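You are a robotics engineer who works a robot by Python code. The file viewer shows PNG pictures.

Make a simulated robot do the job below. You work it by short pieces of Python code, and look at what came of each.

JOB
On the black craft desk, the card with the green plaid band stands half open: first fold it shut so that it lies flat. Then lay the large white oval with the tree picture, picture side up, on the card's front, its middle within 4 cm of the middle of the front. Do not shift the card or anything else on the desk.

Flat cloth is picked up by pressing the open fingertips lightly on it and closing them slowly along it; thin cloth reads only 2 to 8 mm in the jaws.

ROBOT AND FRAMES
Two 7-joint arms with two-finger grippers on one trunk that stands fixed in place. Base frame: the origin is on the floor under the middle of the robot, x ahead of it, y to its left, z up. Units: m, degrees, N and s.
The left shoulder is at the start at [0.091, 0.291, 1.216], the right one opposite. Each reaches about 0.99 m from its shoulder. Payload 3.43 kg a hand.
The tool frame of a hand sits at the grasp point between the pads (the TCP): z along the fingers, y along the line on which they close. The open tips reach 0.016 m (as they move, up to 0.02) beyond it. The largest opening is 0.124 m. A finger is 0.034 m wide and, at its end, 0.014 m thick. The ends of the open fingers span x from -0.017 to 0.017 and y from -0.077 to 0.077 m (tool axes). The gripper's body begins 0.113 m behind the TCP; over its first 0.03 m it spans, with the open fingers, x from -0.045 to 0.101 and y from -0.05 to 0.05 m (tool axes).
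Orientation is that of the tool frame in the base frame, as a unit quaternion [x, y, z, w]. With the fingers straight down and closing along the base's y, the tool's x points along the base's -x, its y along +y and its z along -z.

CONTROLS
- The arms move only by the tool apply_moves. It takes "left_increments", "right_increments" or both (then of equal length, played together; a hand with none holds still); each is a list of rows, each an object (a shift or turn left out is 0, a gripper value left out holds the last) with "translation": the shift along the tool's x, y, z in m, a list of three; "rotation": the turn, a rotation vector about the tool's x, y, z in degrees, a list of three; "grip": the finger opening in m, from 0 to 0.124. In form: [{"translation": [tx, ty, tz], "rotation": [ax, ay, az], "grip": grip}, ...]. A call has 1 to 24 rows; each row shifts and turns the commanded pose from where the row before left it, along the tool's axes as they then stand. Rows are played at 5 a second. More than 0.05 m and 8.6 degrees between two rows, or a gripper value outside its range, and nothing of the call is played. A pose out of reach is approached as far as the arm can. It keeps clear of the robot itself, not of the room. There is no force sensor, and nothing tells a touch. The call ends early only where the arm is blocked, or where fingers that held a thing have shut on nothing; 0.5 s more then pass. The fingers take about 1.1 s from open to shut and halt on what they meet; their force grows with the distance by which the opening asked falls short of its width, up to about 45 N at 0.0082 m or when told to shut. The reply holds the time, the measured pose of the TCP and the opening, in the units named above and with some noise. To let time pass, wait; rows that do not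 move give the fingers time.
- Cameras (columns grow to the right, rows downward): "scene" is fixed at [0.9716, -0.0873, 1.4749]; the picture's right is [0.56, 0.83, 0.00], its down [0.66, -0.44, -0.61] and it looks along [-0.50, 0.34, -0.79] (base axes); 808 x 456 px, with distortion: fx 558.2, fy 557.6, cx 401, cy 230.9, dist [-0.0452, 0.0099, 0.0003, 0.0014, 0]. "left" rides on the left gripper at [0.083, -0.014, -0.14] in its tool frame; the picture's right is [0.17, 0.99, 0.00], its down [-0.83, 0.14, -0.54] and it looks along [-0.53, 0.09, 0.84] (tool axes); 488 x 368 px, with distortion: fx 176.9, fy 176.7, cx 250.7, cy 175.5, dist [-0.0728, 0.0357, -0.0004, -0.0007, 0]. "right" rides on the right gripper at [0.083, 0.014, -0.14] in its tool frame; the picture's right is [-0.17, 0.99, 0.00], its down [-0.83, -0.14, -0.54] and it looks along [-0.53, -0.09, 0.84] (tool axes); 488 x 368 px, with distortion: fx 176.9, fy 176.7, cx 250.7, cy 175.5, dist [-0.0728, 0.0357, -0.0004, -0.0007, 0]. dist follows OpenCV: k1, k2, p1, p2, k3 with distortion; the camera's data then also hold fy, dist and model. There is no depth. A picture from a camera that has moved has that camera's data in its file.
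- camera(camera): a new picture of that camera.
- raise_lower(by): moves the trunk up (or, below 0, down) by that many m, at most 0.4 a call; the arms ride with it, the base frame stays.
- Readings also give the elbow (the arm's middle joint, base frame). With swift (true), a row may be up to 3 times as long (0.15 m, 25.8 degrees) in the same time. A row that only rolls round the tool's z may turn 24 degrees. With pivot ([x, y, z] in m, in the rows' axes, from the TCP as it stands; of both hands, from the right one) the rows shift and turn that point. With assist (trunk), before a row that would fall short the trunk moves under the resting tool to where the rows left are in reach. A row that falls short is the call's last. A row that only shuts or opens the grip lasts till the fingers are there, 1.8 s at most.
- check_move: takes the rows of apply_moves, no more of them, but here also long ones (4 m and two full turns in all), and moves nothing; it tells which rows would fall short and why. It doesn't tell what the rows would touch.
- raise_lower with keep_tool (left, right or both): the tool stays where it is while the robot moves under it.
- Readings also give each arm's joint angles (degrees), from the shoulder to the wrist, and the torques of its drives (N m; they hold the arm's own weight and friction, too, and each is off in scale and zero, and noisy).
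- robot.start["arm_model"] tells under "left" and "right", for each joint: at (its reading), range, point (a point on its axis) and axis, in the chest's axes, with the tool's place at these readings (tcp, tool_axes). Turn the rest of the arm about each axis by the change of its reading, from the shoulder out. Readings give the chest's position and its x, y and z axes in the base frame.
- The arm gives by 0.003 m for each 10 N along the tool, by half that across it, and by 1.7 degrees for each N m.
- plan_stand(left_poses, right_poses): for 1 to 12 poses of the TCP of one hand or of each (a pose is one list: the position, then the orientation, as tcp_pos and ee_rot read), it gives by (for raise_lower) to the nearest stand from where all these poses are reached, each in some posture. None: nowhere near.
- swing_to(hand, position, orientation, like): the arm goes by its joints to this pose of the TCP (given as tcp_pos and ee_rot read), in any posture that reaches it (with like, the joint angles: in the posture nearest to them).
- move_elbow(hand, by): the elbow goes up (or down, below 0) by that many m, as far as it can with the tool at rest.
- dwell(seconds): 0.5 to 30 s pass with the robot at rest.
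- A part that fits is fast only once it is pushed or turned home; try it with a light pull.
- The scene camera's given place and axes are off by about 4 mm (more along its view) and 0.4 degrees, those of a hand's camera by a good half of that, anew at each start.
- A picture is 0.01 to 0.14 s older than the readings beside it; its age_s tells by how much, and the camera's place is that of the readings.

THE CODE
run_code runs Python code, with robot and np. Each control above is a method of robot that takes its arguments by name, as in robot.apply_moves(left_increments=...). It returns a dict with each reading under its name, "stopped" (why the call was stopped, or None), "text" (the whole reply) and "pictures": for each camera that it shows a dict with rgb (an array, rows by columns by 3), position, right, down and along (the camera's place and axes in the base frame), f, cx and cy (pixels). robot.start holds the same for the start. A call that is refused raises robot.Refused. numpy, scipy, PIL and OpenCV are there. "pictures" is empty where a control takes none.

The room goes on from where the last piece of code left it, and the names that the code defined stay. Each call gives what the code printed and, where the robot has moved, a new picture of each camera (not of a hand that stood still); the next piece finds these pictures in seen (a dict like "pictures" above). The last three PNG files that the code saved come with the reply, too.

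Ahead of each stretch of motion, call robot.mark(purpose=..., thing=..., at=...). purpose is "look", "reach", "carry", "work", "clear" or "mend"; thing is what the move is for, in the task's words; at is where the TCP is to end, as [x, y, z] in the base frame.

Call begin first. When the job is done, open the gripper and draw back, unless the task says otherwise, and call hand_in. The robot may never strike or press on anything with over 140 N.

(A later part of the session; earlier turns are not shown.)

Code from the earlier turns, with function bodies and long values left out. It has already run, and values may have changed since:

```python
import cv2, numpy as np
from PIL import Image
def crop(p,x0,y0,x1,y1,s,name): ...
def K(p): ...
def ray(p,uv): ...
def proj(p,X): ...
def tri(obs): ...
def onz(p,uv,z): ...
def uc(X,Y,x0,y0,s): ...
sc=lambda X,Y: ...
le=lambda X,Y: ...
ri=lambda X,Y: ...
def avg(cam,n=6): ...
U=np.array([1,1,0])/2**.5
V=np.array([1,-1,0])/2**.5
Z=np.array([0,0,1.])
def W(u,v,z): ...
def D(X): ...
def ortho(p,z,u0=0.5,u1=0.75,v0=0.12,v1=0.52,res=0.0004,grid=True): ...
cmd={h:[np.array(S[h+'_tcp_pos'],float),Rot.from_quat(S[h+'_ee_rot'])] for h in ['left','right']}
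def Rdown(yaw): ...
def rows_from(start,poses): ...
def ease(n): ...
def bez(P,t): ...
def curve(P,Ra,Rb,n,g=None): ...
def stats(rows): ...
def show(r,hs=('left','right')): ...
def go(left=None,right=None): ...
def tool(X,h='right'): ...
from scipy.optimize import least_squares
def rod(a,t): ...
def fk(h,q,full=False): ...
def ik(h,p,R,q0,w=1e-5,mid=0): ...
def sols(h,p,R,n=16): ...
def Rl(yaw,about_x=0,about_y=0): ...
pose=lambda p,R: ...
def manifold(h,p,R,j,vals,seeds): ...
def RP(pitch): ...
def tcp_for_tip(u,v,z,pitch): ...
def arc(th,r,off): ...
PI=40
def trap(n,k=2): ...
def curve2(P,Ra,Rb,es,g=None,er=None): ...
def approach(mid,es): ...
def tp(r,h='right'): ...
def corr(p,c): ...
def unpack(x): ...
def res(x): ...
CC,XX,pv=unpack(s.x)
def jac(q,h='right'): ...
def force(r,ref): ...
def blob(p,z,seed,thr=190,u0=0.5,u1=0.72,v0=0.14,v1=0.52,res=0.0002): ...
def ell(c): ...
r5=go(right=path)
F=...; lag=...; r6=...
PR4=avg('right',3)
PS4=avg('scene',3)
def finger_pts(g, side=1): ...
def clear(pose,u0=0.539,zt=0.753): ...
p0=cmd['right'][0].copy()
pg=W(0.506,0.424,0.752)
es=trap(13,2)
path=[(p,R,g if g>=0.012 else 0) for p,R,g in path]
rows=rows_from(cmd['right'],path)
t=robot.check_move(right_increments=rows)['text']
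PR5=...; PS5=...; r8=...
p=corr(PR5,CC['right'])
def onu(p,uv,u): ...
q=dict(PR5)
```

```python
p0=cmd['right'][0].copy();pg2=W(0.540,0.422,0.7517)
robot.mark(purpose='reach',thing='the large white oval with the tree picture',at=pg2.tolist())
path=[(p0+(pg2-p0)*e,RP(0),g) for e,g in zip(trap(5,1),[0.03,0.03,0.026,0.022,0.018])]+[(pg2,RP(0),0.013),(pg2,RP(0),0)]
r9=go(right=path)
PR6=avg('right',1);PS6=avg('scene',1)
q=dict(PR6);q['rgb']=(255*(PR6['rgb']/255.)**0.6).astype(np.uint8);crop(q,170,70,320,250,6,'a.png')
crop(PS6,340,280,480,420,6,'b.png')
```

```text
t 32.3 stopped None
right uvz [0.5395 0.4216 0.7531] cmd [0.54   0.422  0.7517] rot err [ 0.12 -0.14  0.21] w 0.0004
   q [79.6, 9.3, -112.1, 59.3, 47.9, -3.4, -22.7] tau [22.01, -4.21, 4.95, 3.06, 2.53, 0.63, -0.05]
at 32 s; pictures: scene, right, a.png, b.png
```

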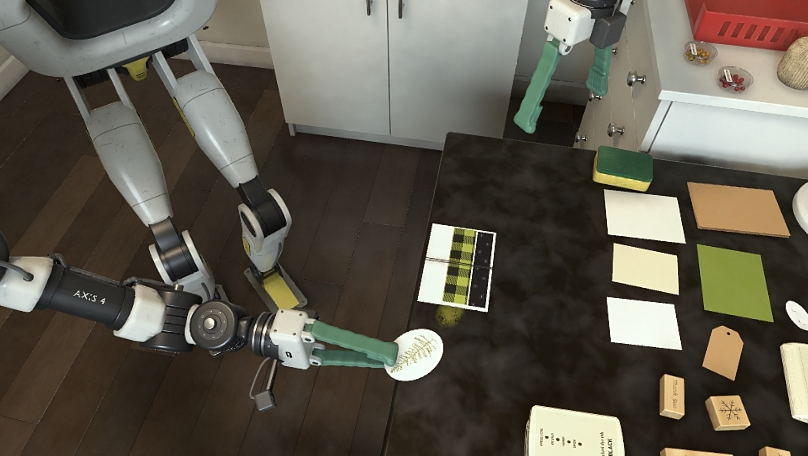

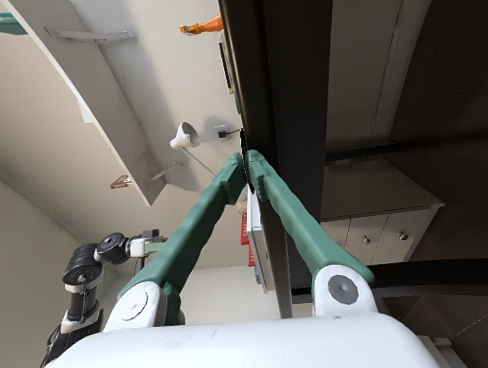

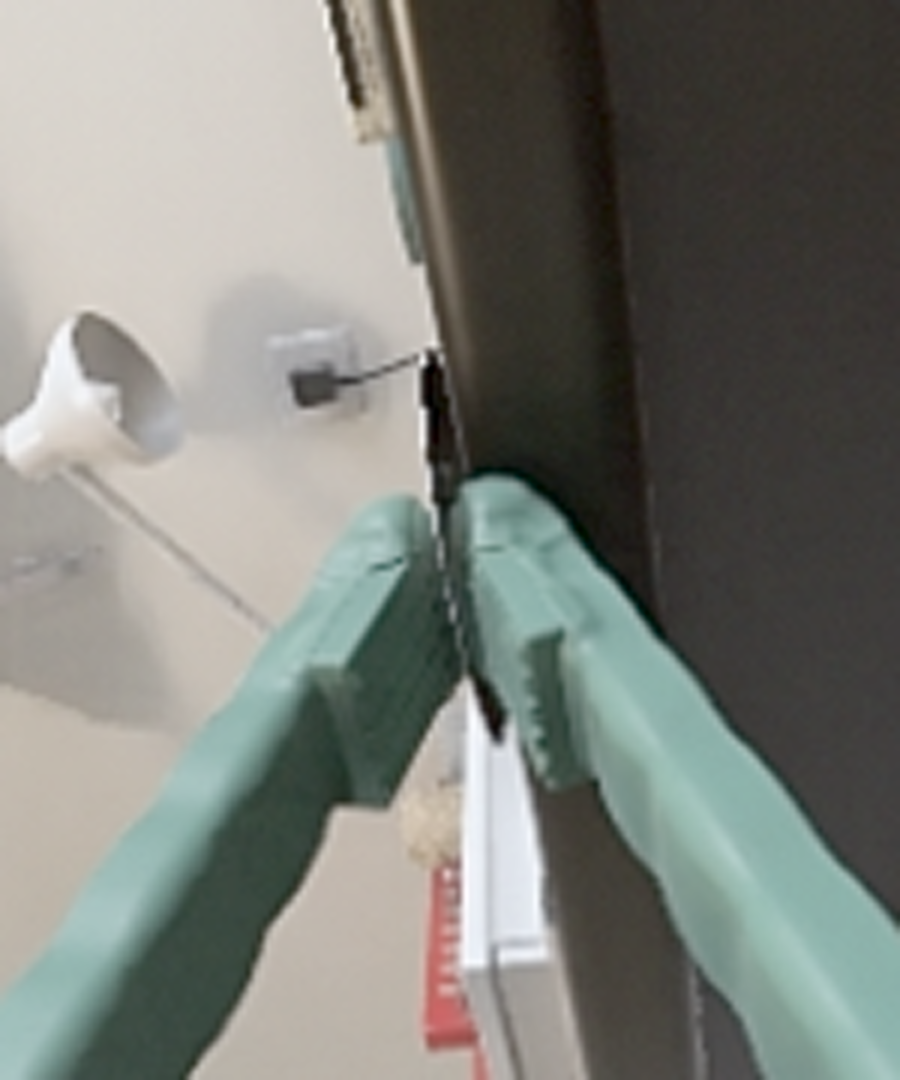

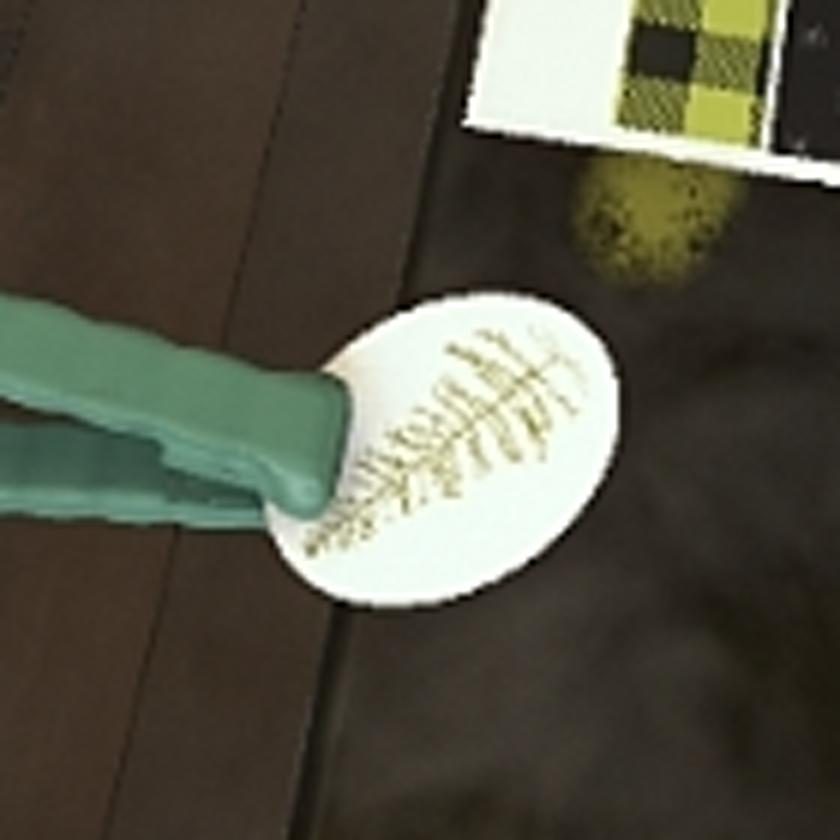

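```python
p0=cmd['right'][0].copy();pl=W(0.541,0.264,0.7545)
robot.mark(purpose='carry',thing='the large white oval with the tree picture',at=pl.tolist())
path=curve2([p0,p0+0.04*Z+0.004*U,pl+0.04*Z+0.004*U,pl],RP(0),RP(0),trap(14,3))
t=robot.check_move(right_increments=rows_from(cmd['right'],path+[(W(0.515,0.264,0.755),RP(0)),(W(0.55,0.264,0.772),RP(0))]))['text'];print(t)
if 'every' in t:
    r10=go(right=path)
    PR7=avg('right',2);PS7=avg('scene',1)
    q=dict(PR7);q['rgb']=(255*(PR7['rgb']/255.)**0.6).astype(np.uint8);crop(q,190,70,310,230,7,'a.png')
    crop(PS7,370,200,510,340,6,'b.png')
```

```text
every row is in reach
t 35.4 stopped None
right uvz [0.5405 0.2623 0.7555] cmd [0.541  0.264  0.7545] rot err [ 0.12 -0.14  0.21] w 0.0004
   q [73.2, -0.7, -114.9, 64.6, 53.8, -14.1, -36.0] tau [17.74, -8.24, 4.76, 5.05, 2.2, 0.77, -0.05]
at 35 s; pictures: scene, right, a.png, b.png
```

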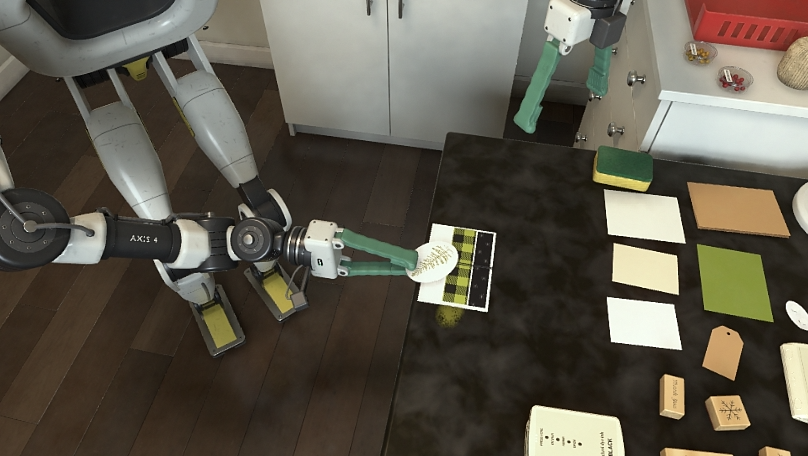

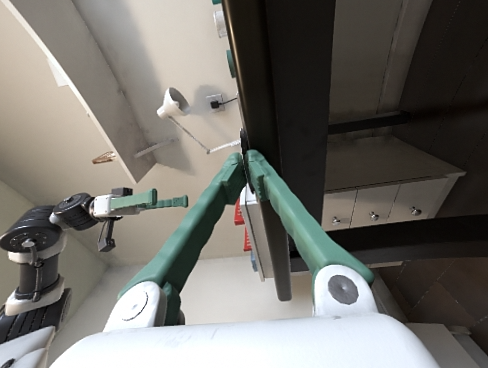

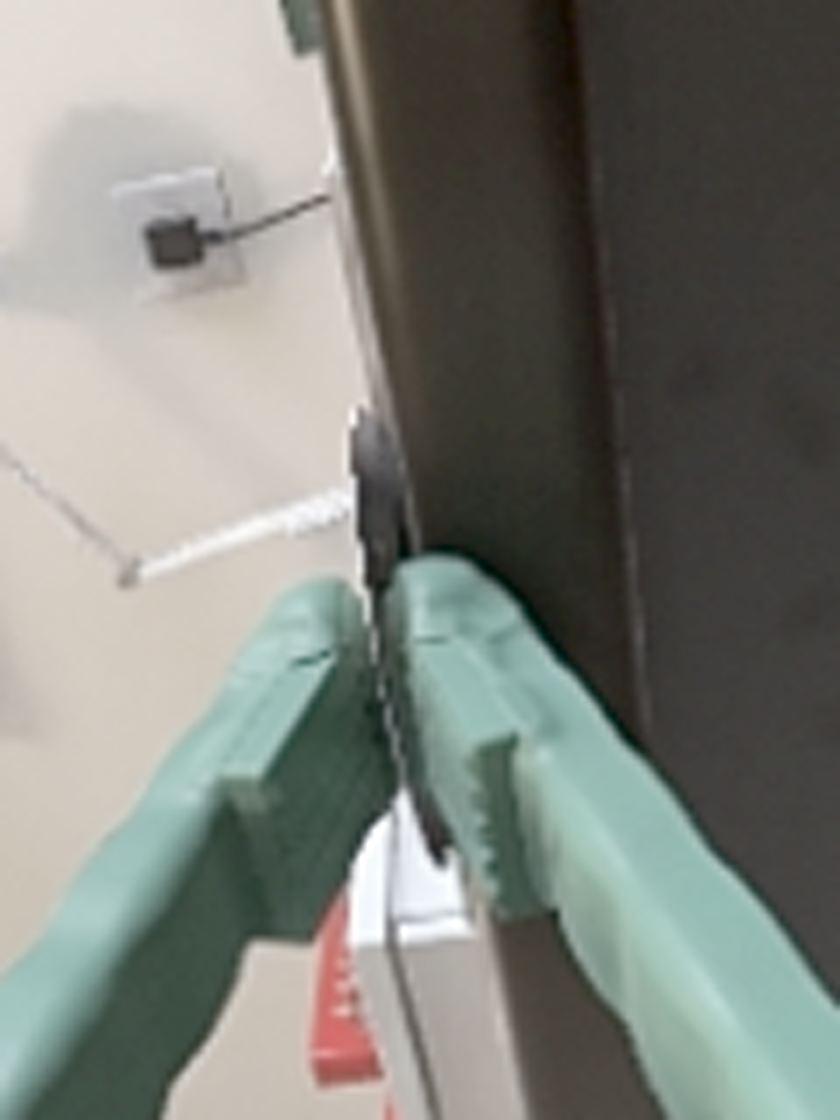

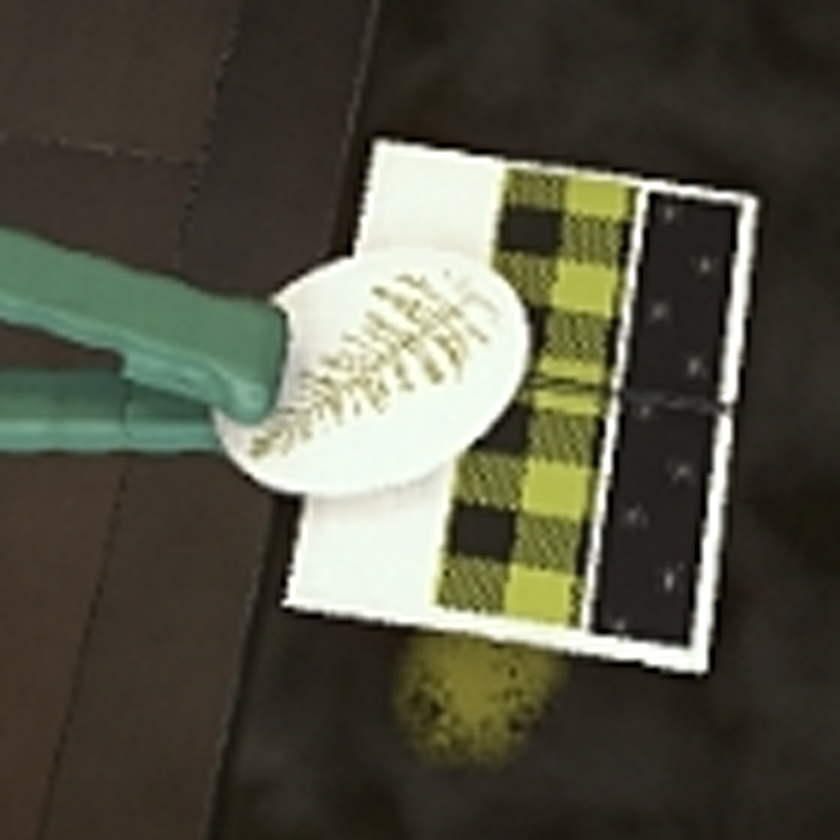

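```python
pl2=W(0.5415,0.264,0.753)
robot.mark(purpose='carry',thing='the large white oval with the tree picture',at=pl2.tolist())
r11=go(right=[(pl2,RP(0)),(pl2,RP(0),0.015)])
pb=W(0.514,0.265,0.769)
robot.mark(purpose='reach',thing='the large white oval with the tree picture',at=pb.tolist())
path=[(W(0.537,0.264,0.753),RP(0)),(W(0.528,0.264,0.753),RP(0)),(W(0.519,0.264,0.754),RP(0)),(W(0.514,0.2645,0.759),RP(0)),(W(0.513,0.265,0.765),RP(0)),(pb,RP(0))]
r12=go(right=path)
PR8=avg('right',3);PS8=avg('scene',2)
q=dict(PR8);q['rgb']=(255*(PR8['rgb']/255.)**0.8).astype(np.uint8);crop(q,200,80,320,240,7,'a.png')
crop(PS8,370,200,510,340,6,'b.png')
```

```text
t 36.4 stopped None
right uvz [0.5402 0.2635 0.7535] cmd [0.5415 0.264  0.753 ] rot err [ 0.12 -0.14  0.21] w 0.0149
   q [73.1, -0.7, -114.8, 64.4, 53.7, -13.9, -36.0] tau [17.31, -8.44, 4.37, 5.22, 1.93, 0.86, -0.04]
t 37.9 stopped None
right uvz [0.5139 0.2654 0.7704] cmd [0.514 0.265 0.769] rot err [ 0.07 -0.03  0.25] w 0.0149
   q [74.1, 3.7, -115.5, 73.9, 55.9, -16.4, -40.7] tau [16.79, -6.67, 4.88, 5.27, 1.97, 0.97, 0.04]
at 38 s; pictures: scene, right, a.png, b.png
```

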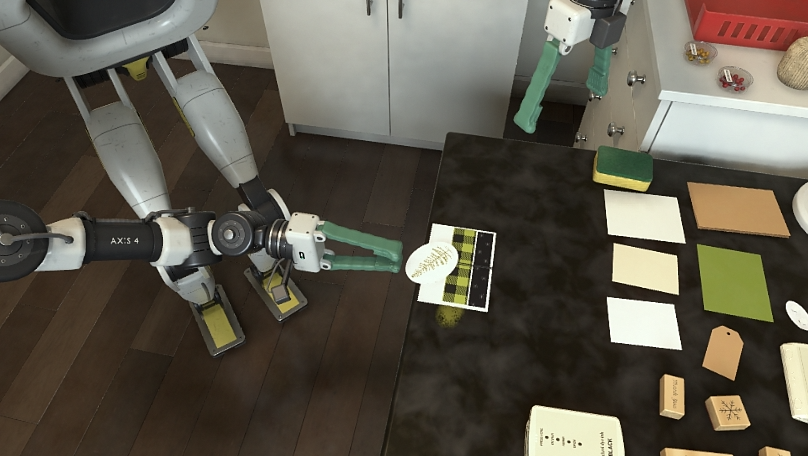

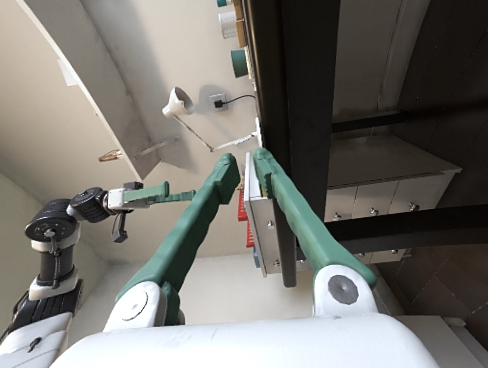

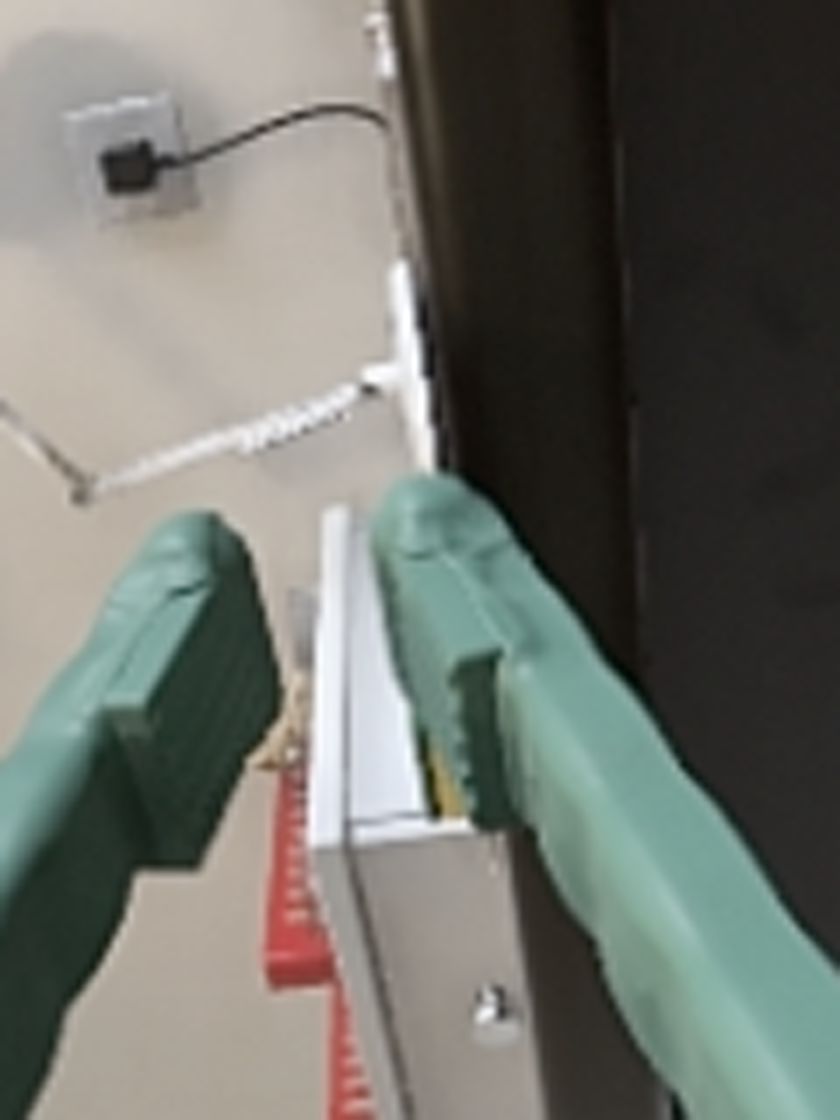

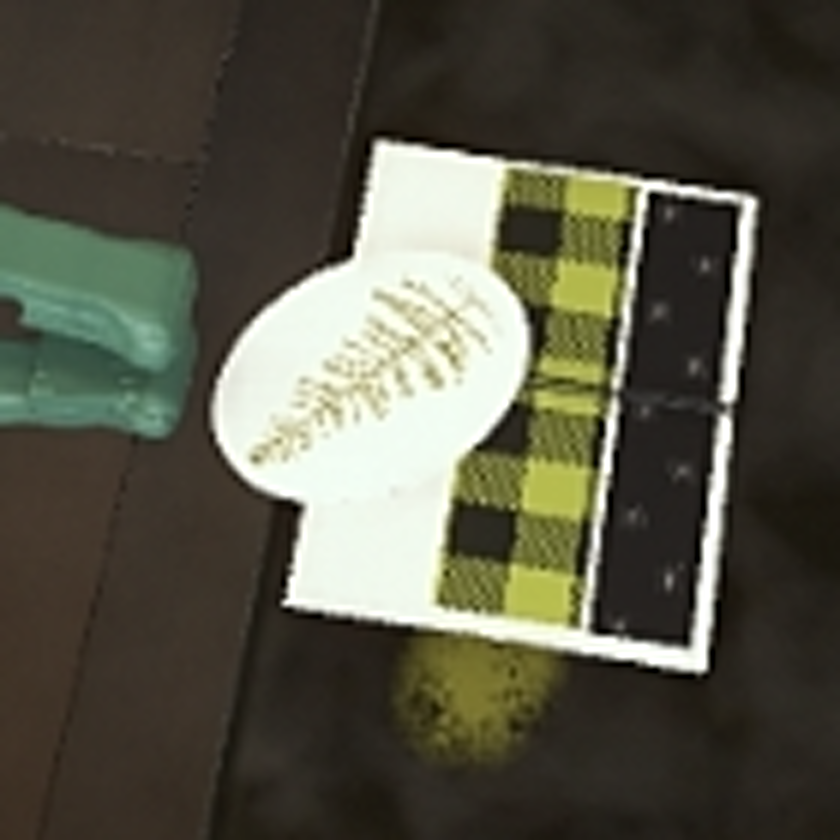

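```python
p=corr(PR8,CC['right'])
print('cam',D(p['position']))
for nm,xy,u in [('oval top',(391,285),0.56),('oval bot',(411,285),0.56),('oval top',(413,440),0.54),('oval bot',(432,440),0.54),('card top',(364,30),0.567),('card bot',(388,30),0.567),('finger in',(372,525),0.524),('finger apex',(428,474),0.531),('finger out',(505,515),0.522)]:
    print(nm,onu(p,uc(*xy,200,80,7),u))
Image.fromarray(ortho(corr(PS8,CC['scene']),0.755,u0=0.49,u1=0.70,v0=0.15,v1=0.36,res=0.00025)).save('a.png')
```

```text
cam [0.3794 0.3475 0.7514]
oval top [0.56   0.2975 0.7554]
oval bot [0.56   0.297  0.7525]
oval top [0.54   0.2813 0.7553]
oval bot [0.54   0.2809 0.7527]
card top [0.567  0.3308 0.7538]
card bot [0.567  0.3303 0.7505]
finger in [0.524  0.2772 0.7618]
finger apex [0.531  0.2799 0.7538]
finger out [0.522  0.2768 0.7448]
at 38 s; pictures: a.png
```

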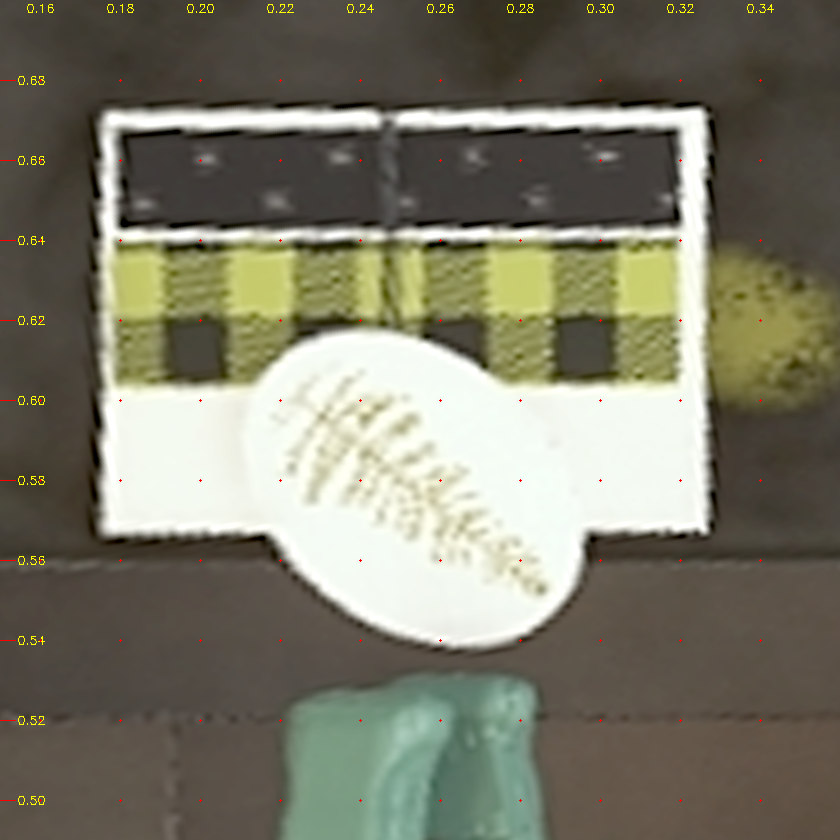

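```python
pe=W(0.5512,0.265,0.7737)
robot.mark(purpose='work',thing='the large white oval with the tree picture',at=pe.tolist())
path=[]
for e in trap(10,2):
    u=0.514+(0.5512-0.514)*e
    path.append((W(u,0.265,np.interp(u,[0.52,0.547],[0.769,0.7737])),RP(0)))
r13=go(right=path)
PR9=avg('right',3);PS9=avg('scene',3);PL9=avg('left',2)
q=dict(PR9);crop(q,200,80,320,240,7,'a.png')
Image.fromarray(ortho(corr(PS9,CC['scene']),0.755,u0=0.49,u1=0.70,v0=0.15,v1=0.36,res=0.00025)).save('b.png')
crop(PL9,80,40,230,180,6,'c.png')
```

```text
t 40.2 stopped None
right uvz [0.5509 0.2637 0.7749] cmd [0.5512 0.265  0.7737] rot err [ 0.15 -0.06  0.13] w 0.0149
   q [75.3, -0.2, -113.9, 67.6, 52.3, -16.1, -36.7] tau [18.33, -8.24, 5.04, 4.88, 2.11, 0.85, 0.03]
at 40 s; pictures: scene, right, a.png, b.png, c.png
```

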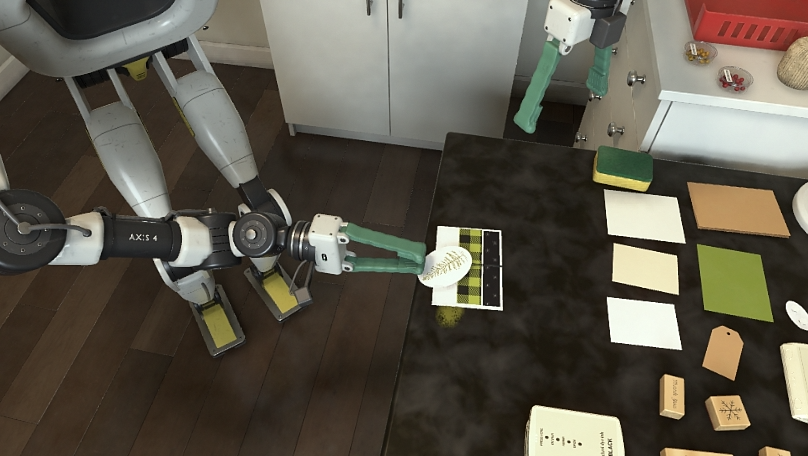

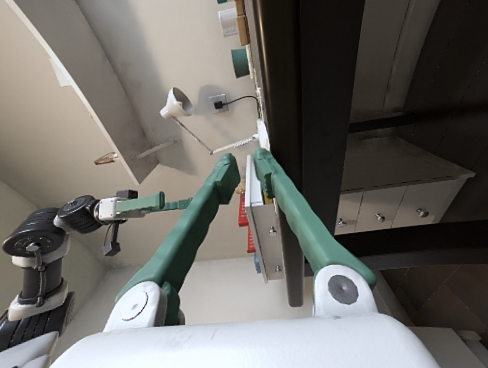

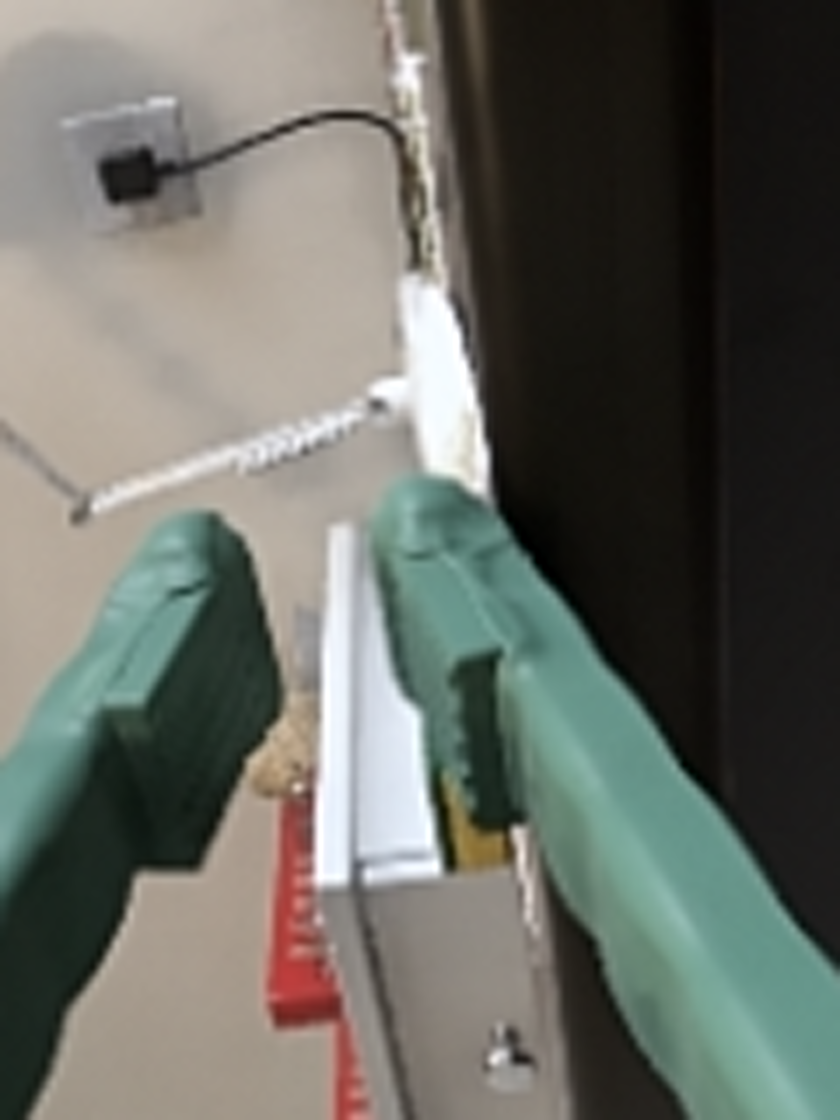

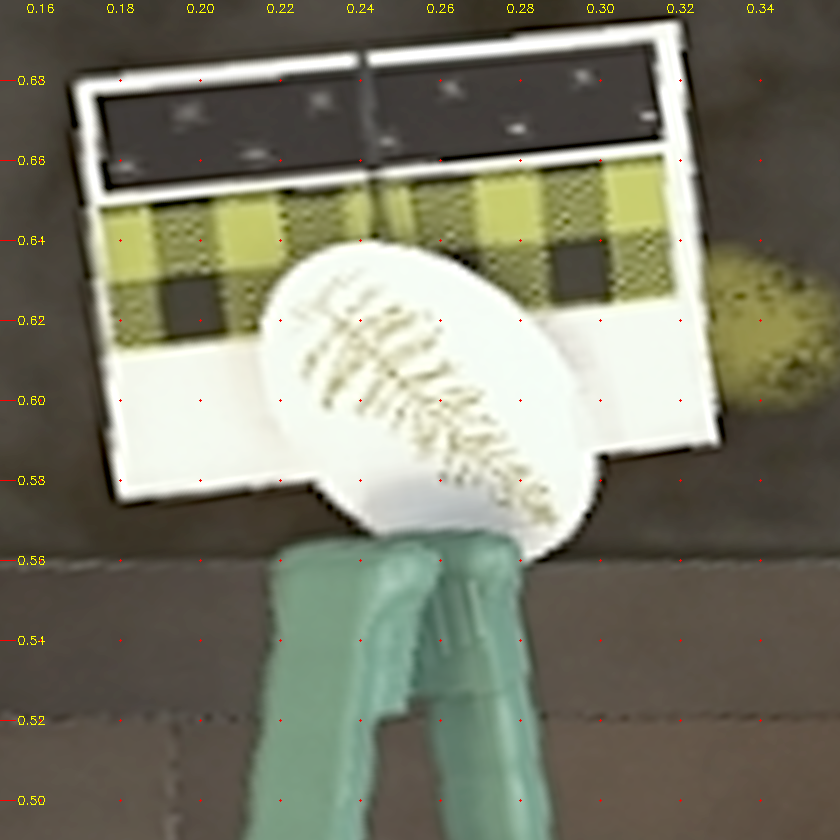

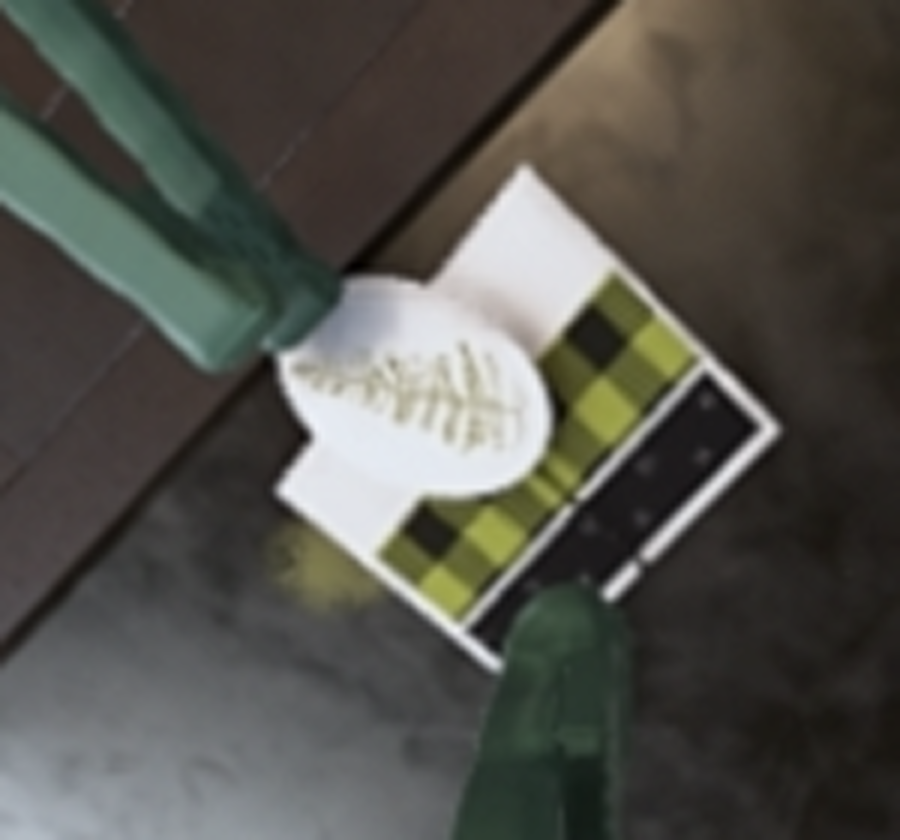

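```python
def card_pose(P,z=0.754):
    # match the card's far strip and plaid against the picture taken right after folding
    a=ortho(corr(PS5,CC['scene']),z,0.52,0.72,0.14,0.36,0.0004,False);b=ortho(corr(P,CC['scene']),z,0.52,0.72,0.14,0.36,0.0004,False)
    a=cv2.cvtColor(a,cv2.COLOR_RGB2GRAY).astype(np.float32);b=cv2.cvtColor(b,cv2.COLOR_RGB2GRAY).astype(np.float32)
    from scipy.ndimage import map_coordinates,gaussian_filter
    uu,vv=np.meshgrid(np.arange(-0.058,0.058,0.0008),np.arange(-0.080,0.080,0.0008));m=((np.abs(vv)>0.056)|(uu>0.045))&~((vv>0.073)&(np.abs(uu)<0.035));uu=uu[m];vv=vv[m]
    def samp(im,x):
        c,s=np.cos(x[2]),np.sin(x[2]);u=0.6196+x[0]+c*uu+s*vv;v=0.251+x[1]-s*uu+c*vv
        return map_coordinates(im,[(0.72-u)/0.0004,(v-0.14)/0.0004],order=1)
    best=None
    for x in ([0,0,0],[0.015,-0.001,0.09]):
        for sg in (6,2):
            A=samp(gaussian_filter(a,sg),[0,0,0]);B=gaussian_filter(b,sg)
            s=least_squares(lambda x:samp(B,x)-A,x,x_scale=[1e-3,1e-3,1e-2],loss='cauchy',f_scale=15);x=s.x
        if best is None or s.cost<best.cost: best=s
    return np.r_[best.x[:2]*1000,np.degrees(best.x[2])].round(1)
print('card shift mm,mm,deg',card_pose(PS8),card_pose(PS9))
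LEAN=-22
RL0=Rl(-45+5.3,0,LEAN);RL1=Rl(-45,0,LEAN)
lh=W(0.6286,0.192,0.786)
n=12;es=trap(n,2)
Lp=curve2([cmd['left'][0],W(0.635,0.185,0.87),lh],cmd['left'][1],RL0,es,(0.124,0.045))
p0=cmd['right'][0].copy();rh=tcp_for_tip(0.596,0.259,0.7605+0.016,PI)
Rp=curve2([p0,p0+0.03*Z,rh+0.015*Z-0.01*U,rh],RP(0),RP(PI),es,er=np.r_[0,0,trap(n-2,2)])
Rp=[(p,R,0.015 if i<5 else 0) for i,(p,R,_) in enumerate(Rp)]
lr=rows_from(cmd['left'],Lp+[(W(0.6286,0.192,0.773),RL0),(W(0.6193,0.193,0.773),RL1),(W(0.6193,0.193,0.773),RL1),(W(0.6193,0.193,0.773),RL1)])
rr=rows_from(cmd['right'],Rp+[(rh,RP(PI)),(rh,RP(PI)),(rh-0.016*Z,RP(PI)),(rh-0.016*Z+0.038*U-0.004*V,RP(PI))])
print(stats(lr[:n]),stats(rr[:n]));print(robot.check_move(left_increments=lr,right_increments=rr)['text'])
print([round(clear(p,0.55,0.751),4) for p in Rp])
```

```text
card shift mm,mm,deg [ 0. -0. -0.] [15.4 -1.7  5.2]
(np.float64(0.024085971110750025), np.float64(4.517214219222011)) (np.float64(0.006096216412583753), np.float64(5.000000000000012))
every row is in reach
[np.float64(0.0002), np.float64(0.0036), np.float64(0.009), np.float64(0.0142), np.float64(0.0187), np.float64(0.0284), np.float64(0.0293), np.float64(0.0282), np.float64(0.0258), np.float64(0.0223), np.float64(0.0194), np.float64(0.0177)]
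at 40 s; pictures: scene
```

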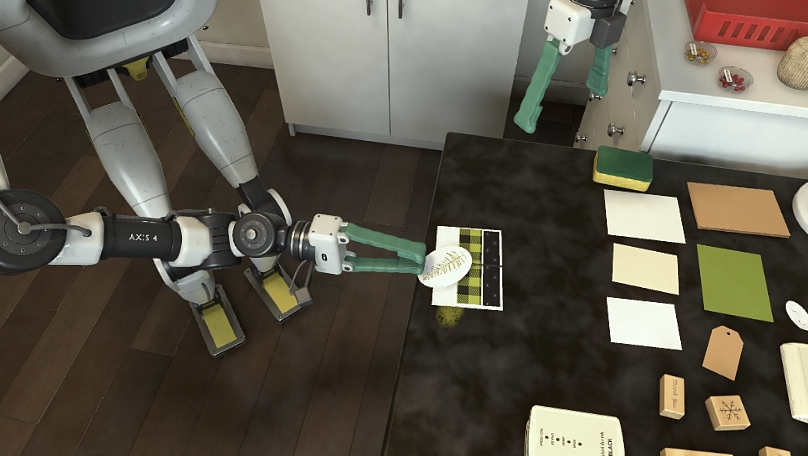

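```python
robot.mark(purpose='mend',thing='the card with the green plaid band',at=lh.tolist())
r14=go(left=Lp,right=Rp)
PR10=avg('right',2);PS10=avg('scene',2);PL10=avg('left',2)
crop(PR10,170,80,370,280,5,'a.png');crop(PS10,370,150,540,340,6,'b.png');crop(PL10,150,80,360,260,5,'c.png')
```

```text
t 43.1 stopped None
left uvz [0.6276 0.1928 0.784 ] cmd [0.6286 0.192  0.786 ] rot err [0.18 0.25 0.06] w 0.0451
   q [-40.4, 135.2, 35.7, 110.2, -25.9, -8.5, 107.3] tau [22.54, 2.57, 7.8, 0.4, 1.01, -0.36, 0.03]
right uvz [0.5936 0.2559 0.7877] cmd [0.5936 0.259  0.7876] rot err [ 0.09 -0.11  0.36] w 0.0
   q [85.7, -3.1, -84.1, 78.5, -20.8, -47.0, -15.4] tau [22.21, -8.91, 6.89, 5.95, 1.87, 0.29, -0.05]
at 43 s; pictures: scene, right, left, a.png, b.png, c.png
```

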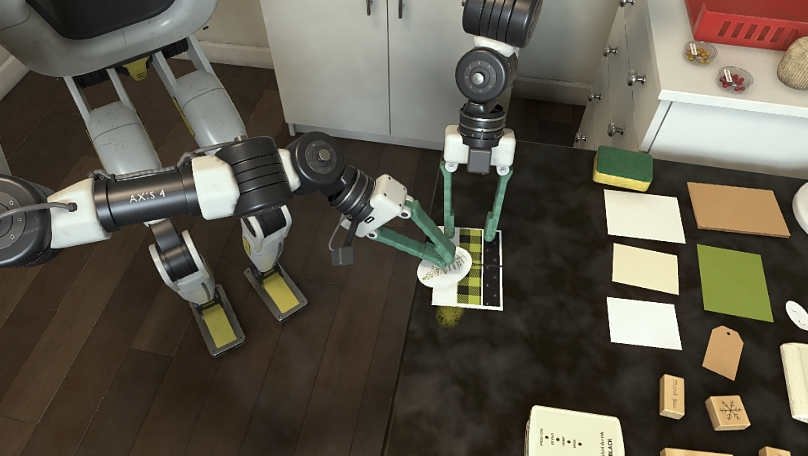

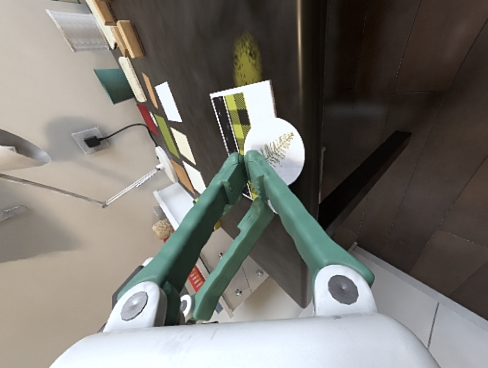

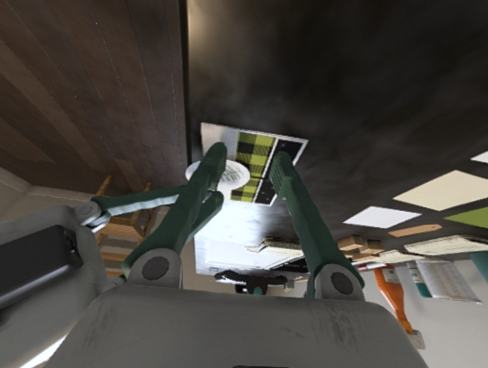

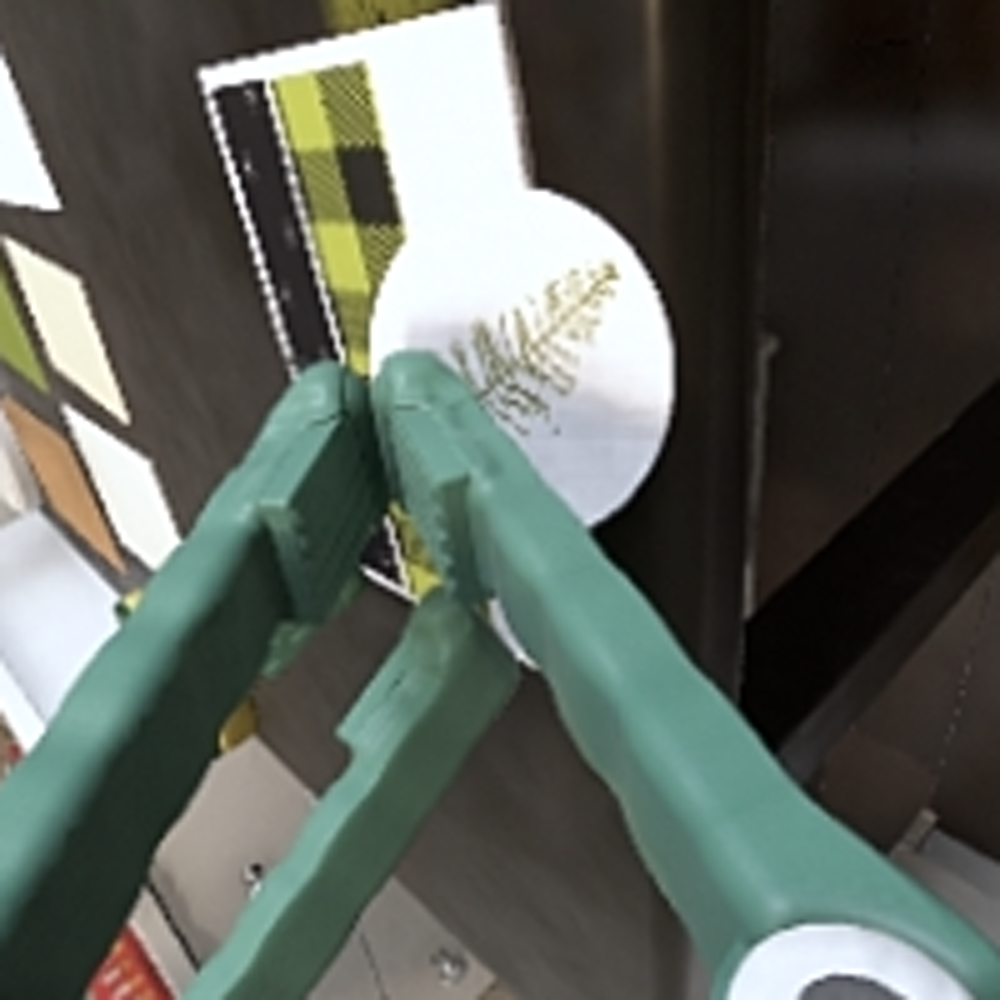

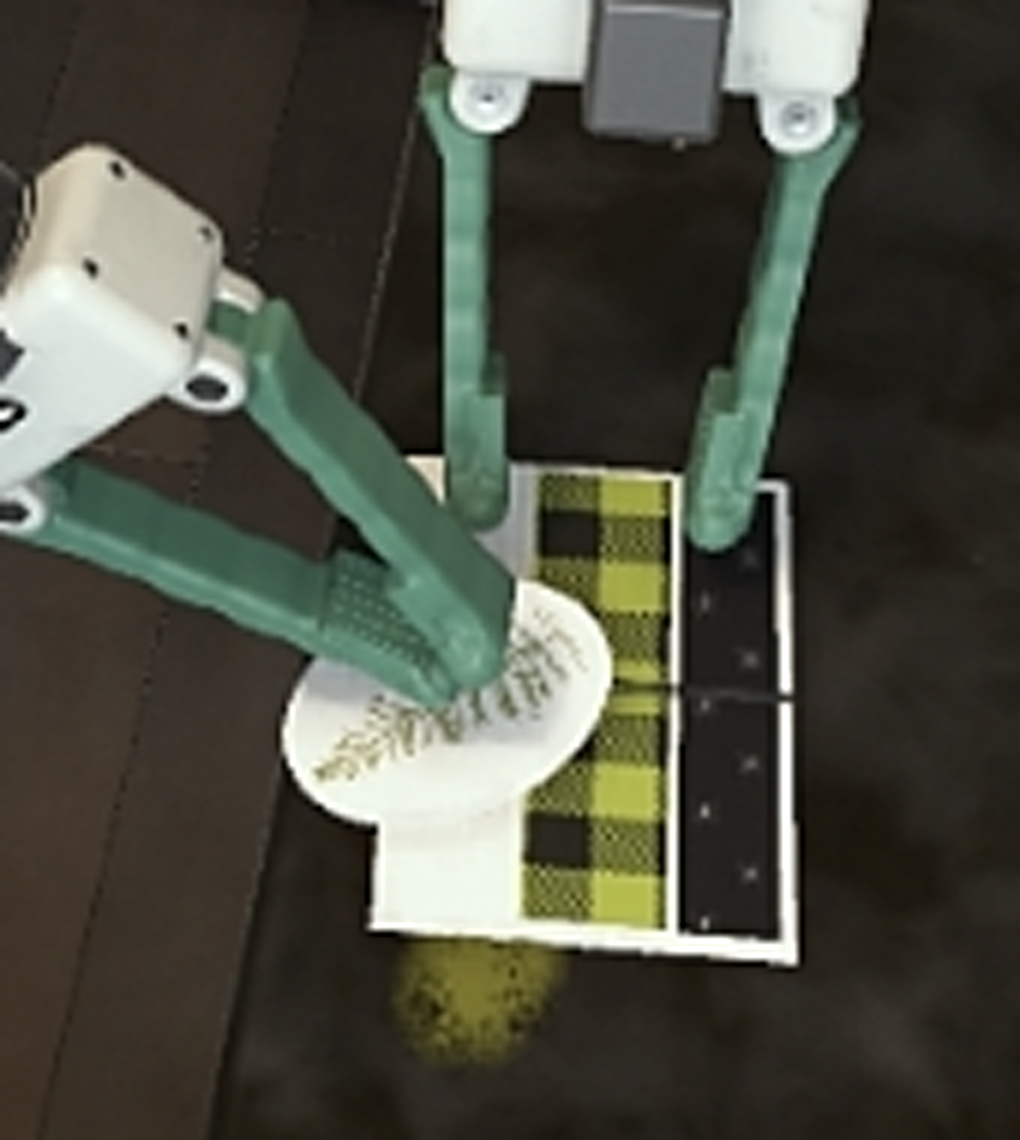

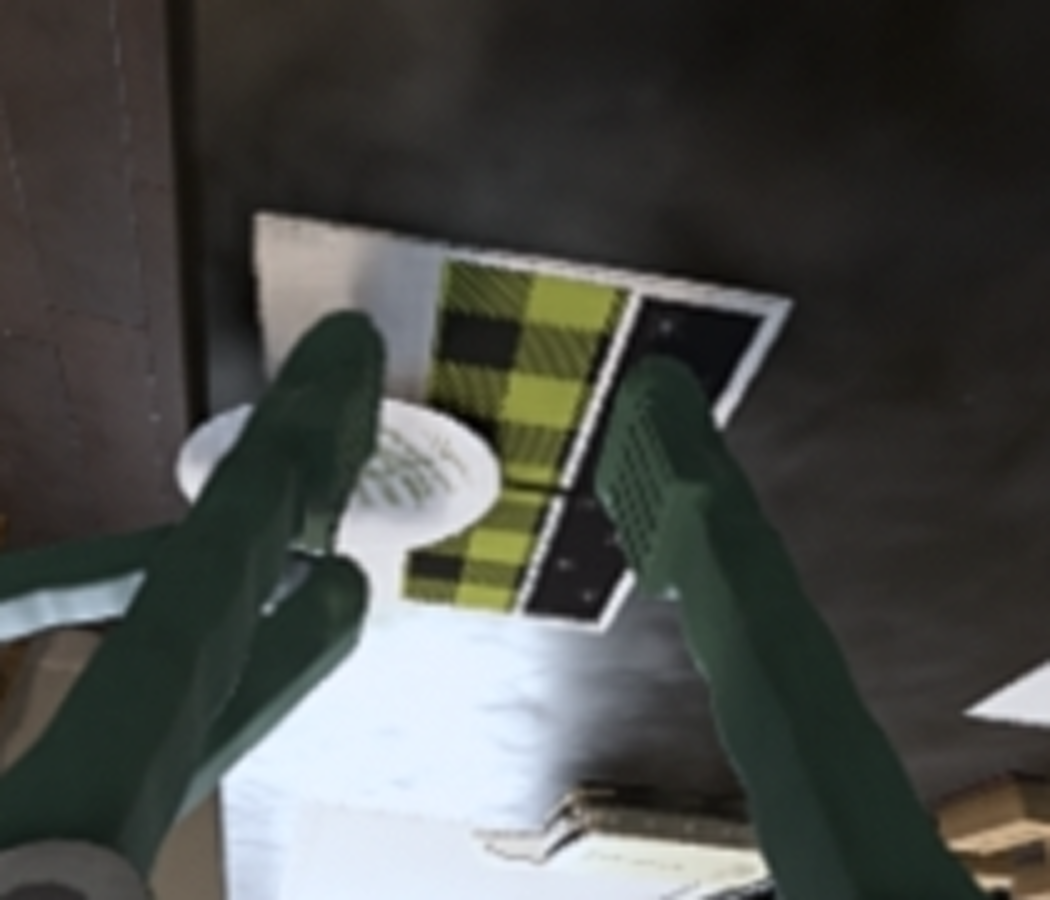

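```python
ims=[ortho(corr(P,CC[c]),0.755,u0=0.53,u1=0.71,v0=0.16,v1=0.34,res=0.0003) for P,c in ((PS10,'scene'),(PR10,'right'),(PL10,'left'),(PS9,'scene'))]
Image.fromarray(np.vstack([np.hstack(ims[:2]),np.hstack(ims[2:])])).save('a.png');print(card_pose(PS10))
```

```text
[15.5 -1.7  5.1]
at 43 s; pictures: a.png
```

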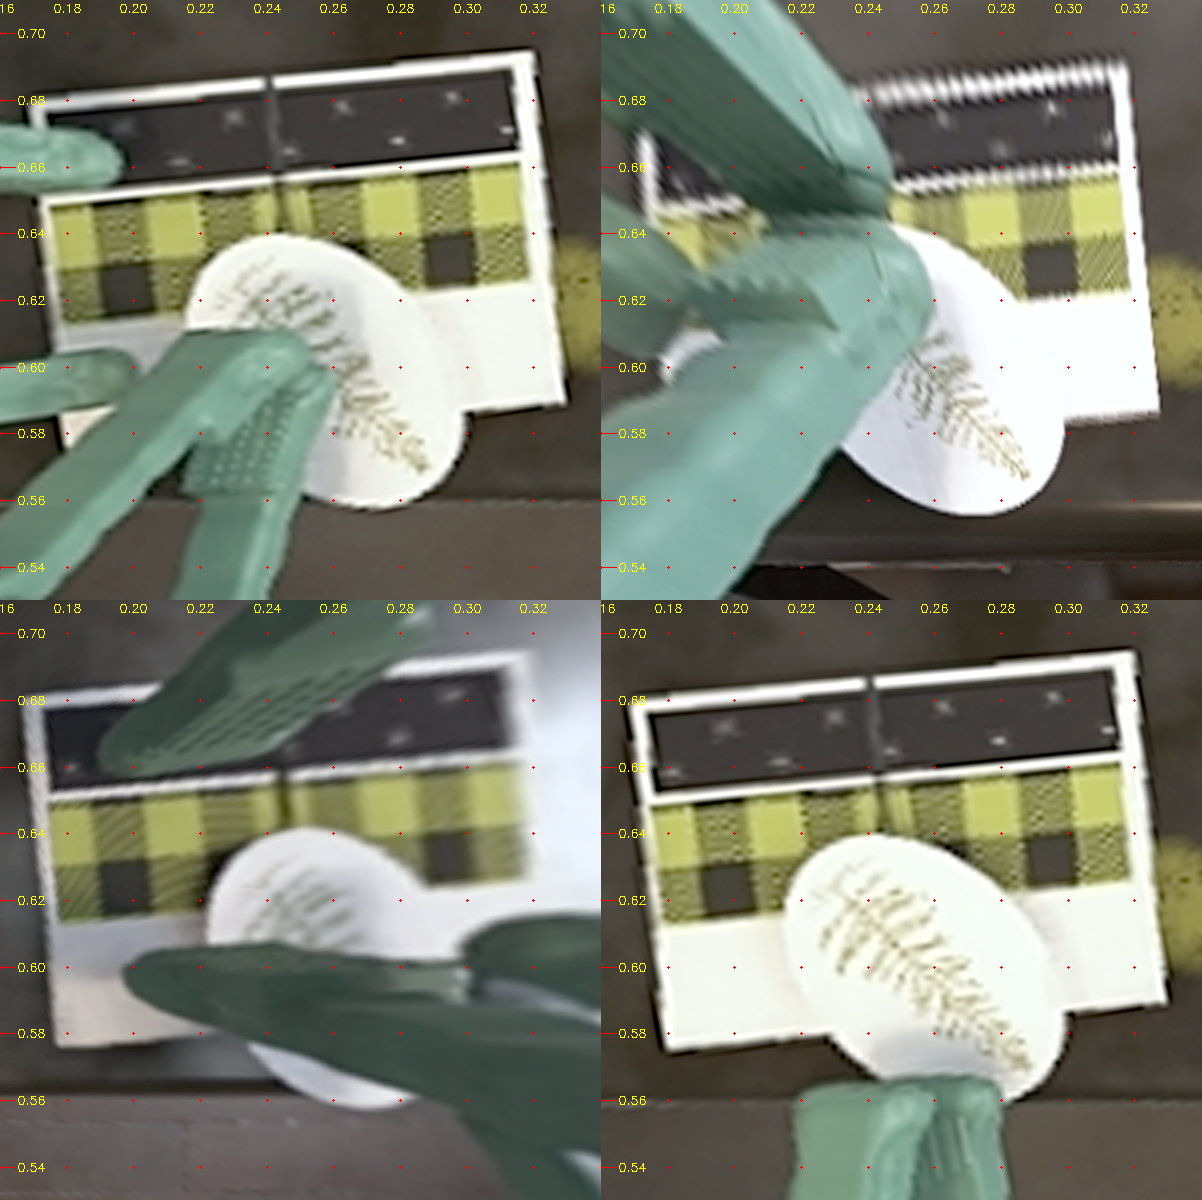

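```python
def rect_edge(P,u,v0,v1,z0=0.742,z1=0.766,res=0.0001,g=0.55):
    p=corr(P,CC['right']);vv,zz=np.meshgrid(np.arange(v0,v1,res),np.arange(z1,z0,-res))
    X=u*U+vv[...,None]*V+zz[...,None]*Z
    q=proj(p,X.reshape(-1,3)).reshape(*vv.shape,2).astype(np.float32)
    im=cv2.remap(p['rgb'],q[...,0],q[...,1],cv2.INTER_LINEAR);im=(255*(im/255.)**g).astype(np.uint8)
    for z in (0.75,0.755,0.76): y=int((z1-z)/res);cv2.line(im,(0,y),(20,y),(255,0,0),1)
    im[-2:]=[255,0,0];return im[:,:1390]
Image.fromarray(np.vstack([rect_edge(PR5,0.56,0.35,0.49),rect_edge(PR6,0.56,0.35,0.49),rect_edge(PR7,0.56,0.192,0.332),rect_edge(PR8,0.56,0.192,0.332,g=0.8),rect_edge(PR9,0.58,0.192,0.332,g=0.8)])).save('a.png')
```

```text
at 43 s; pictures: a.png
```

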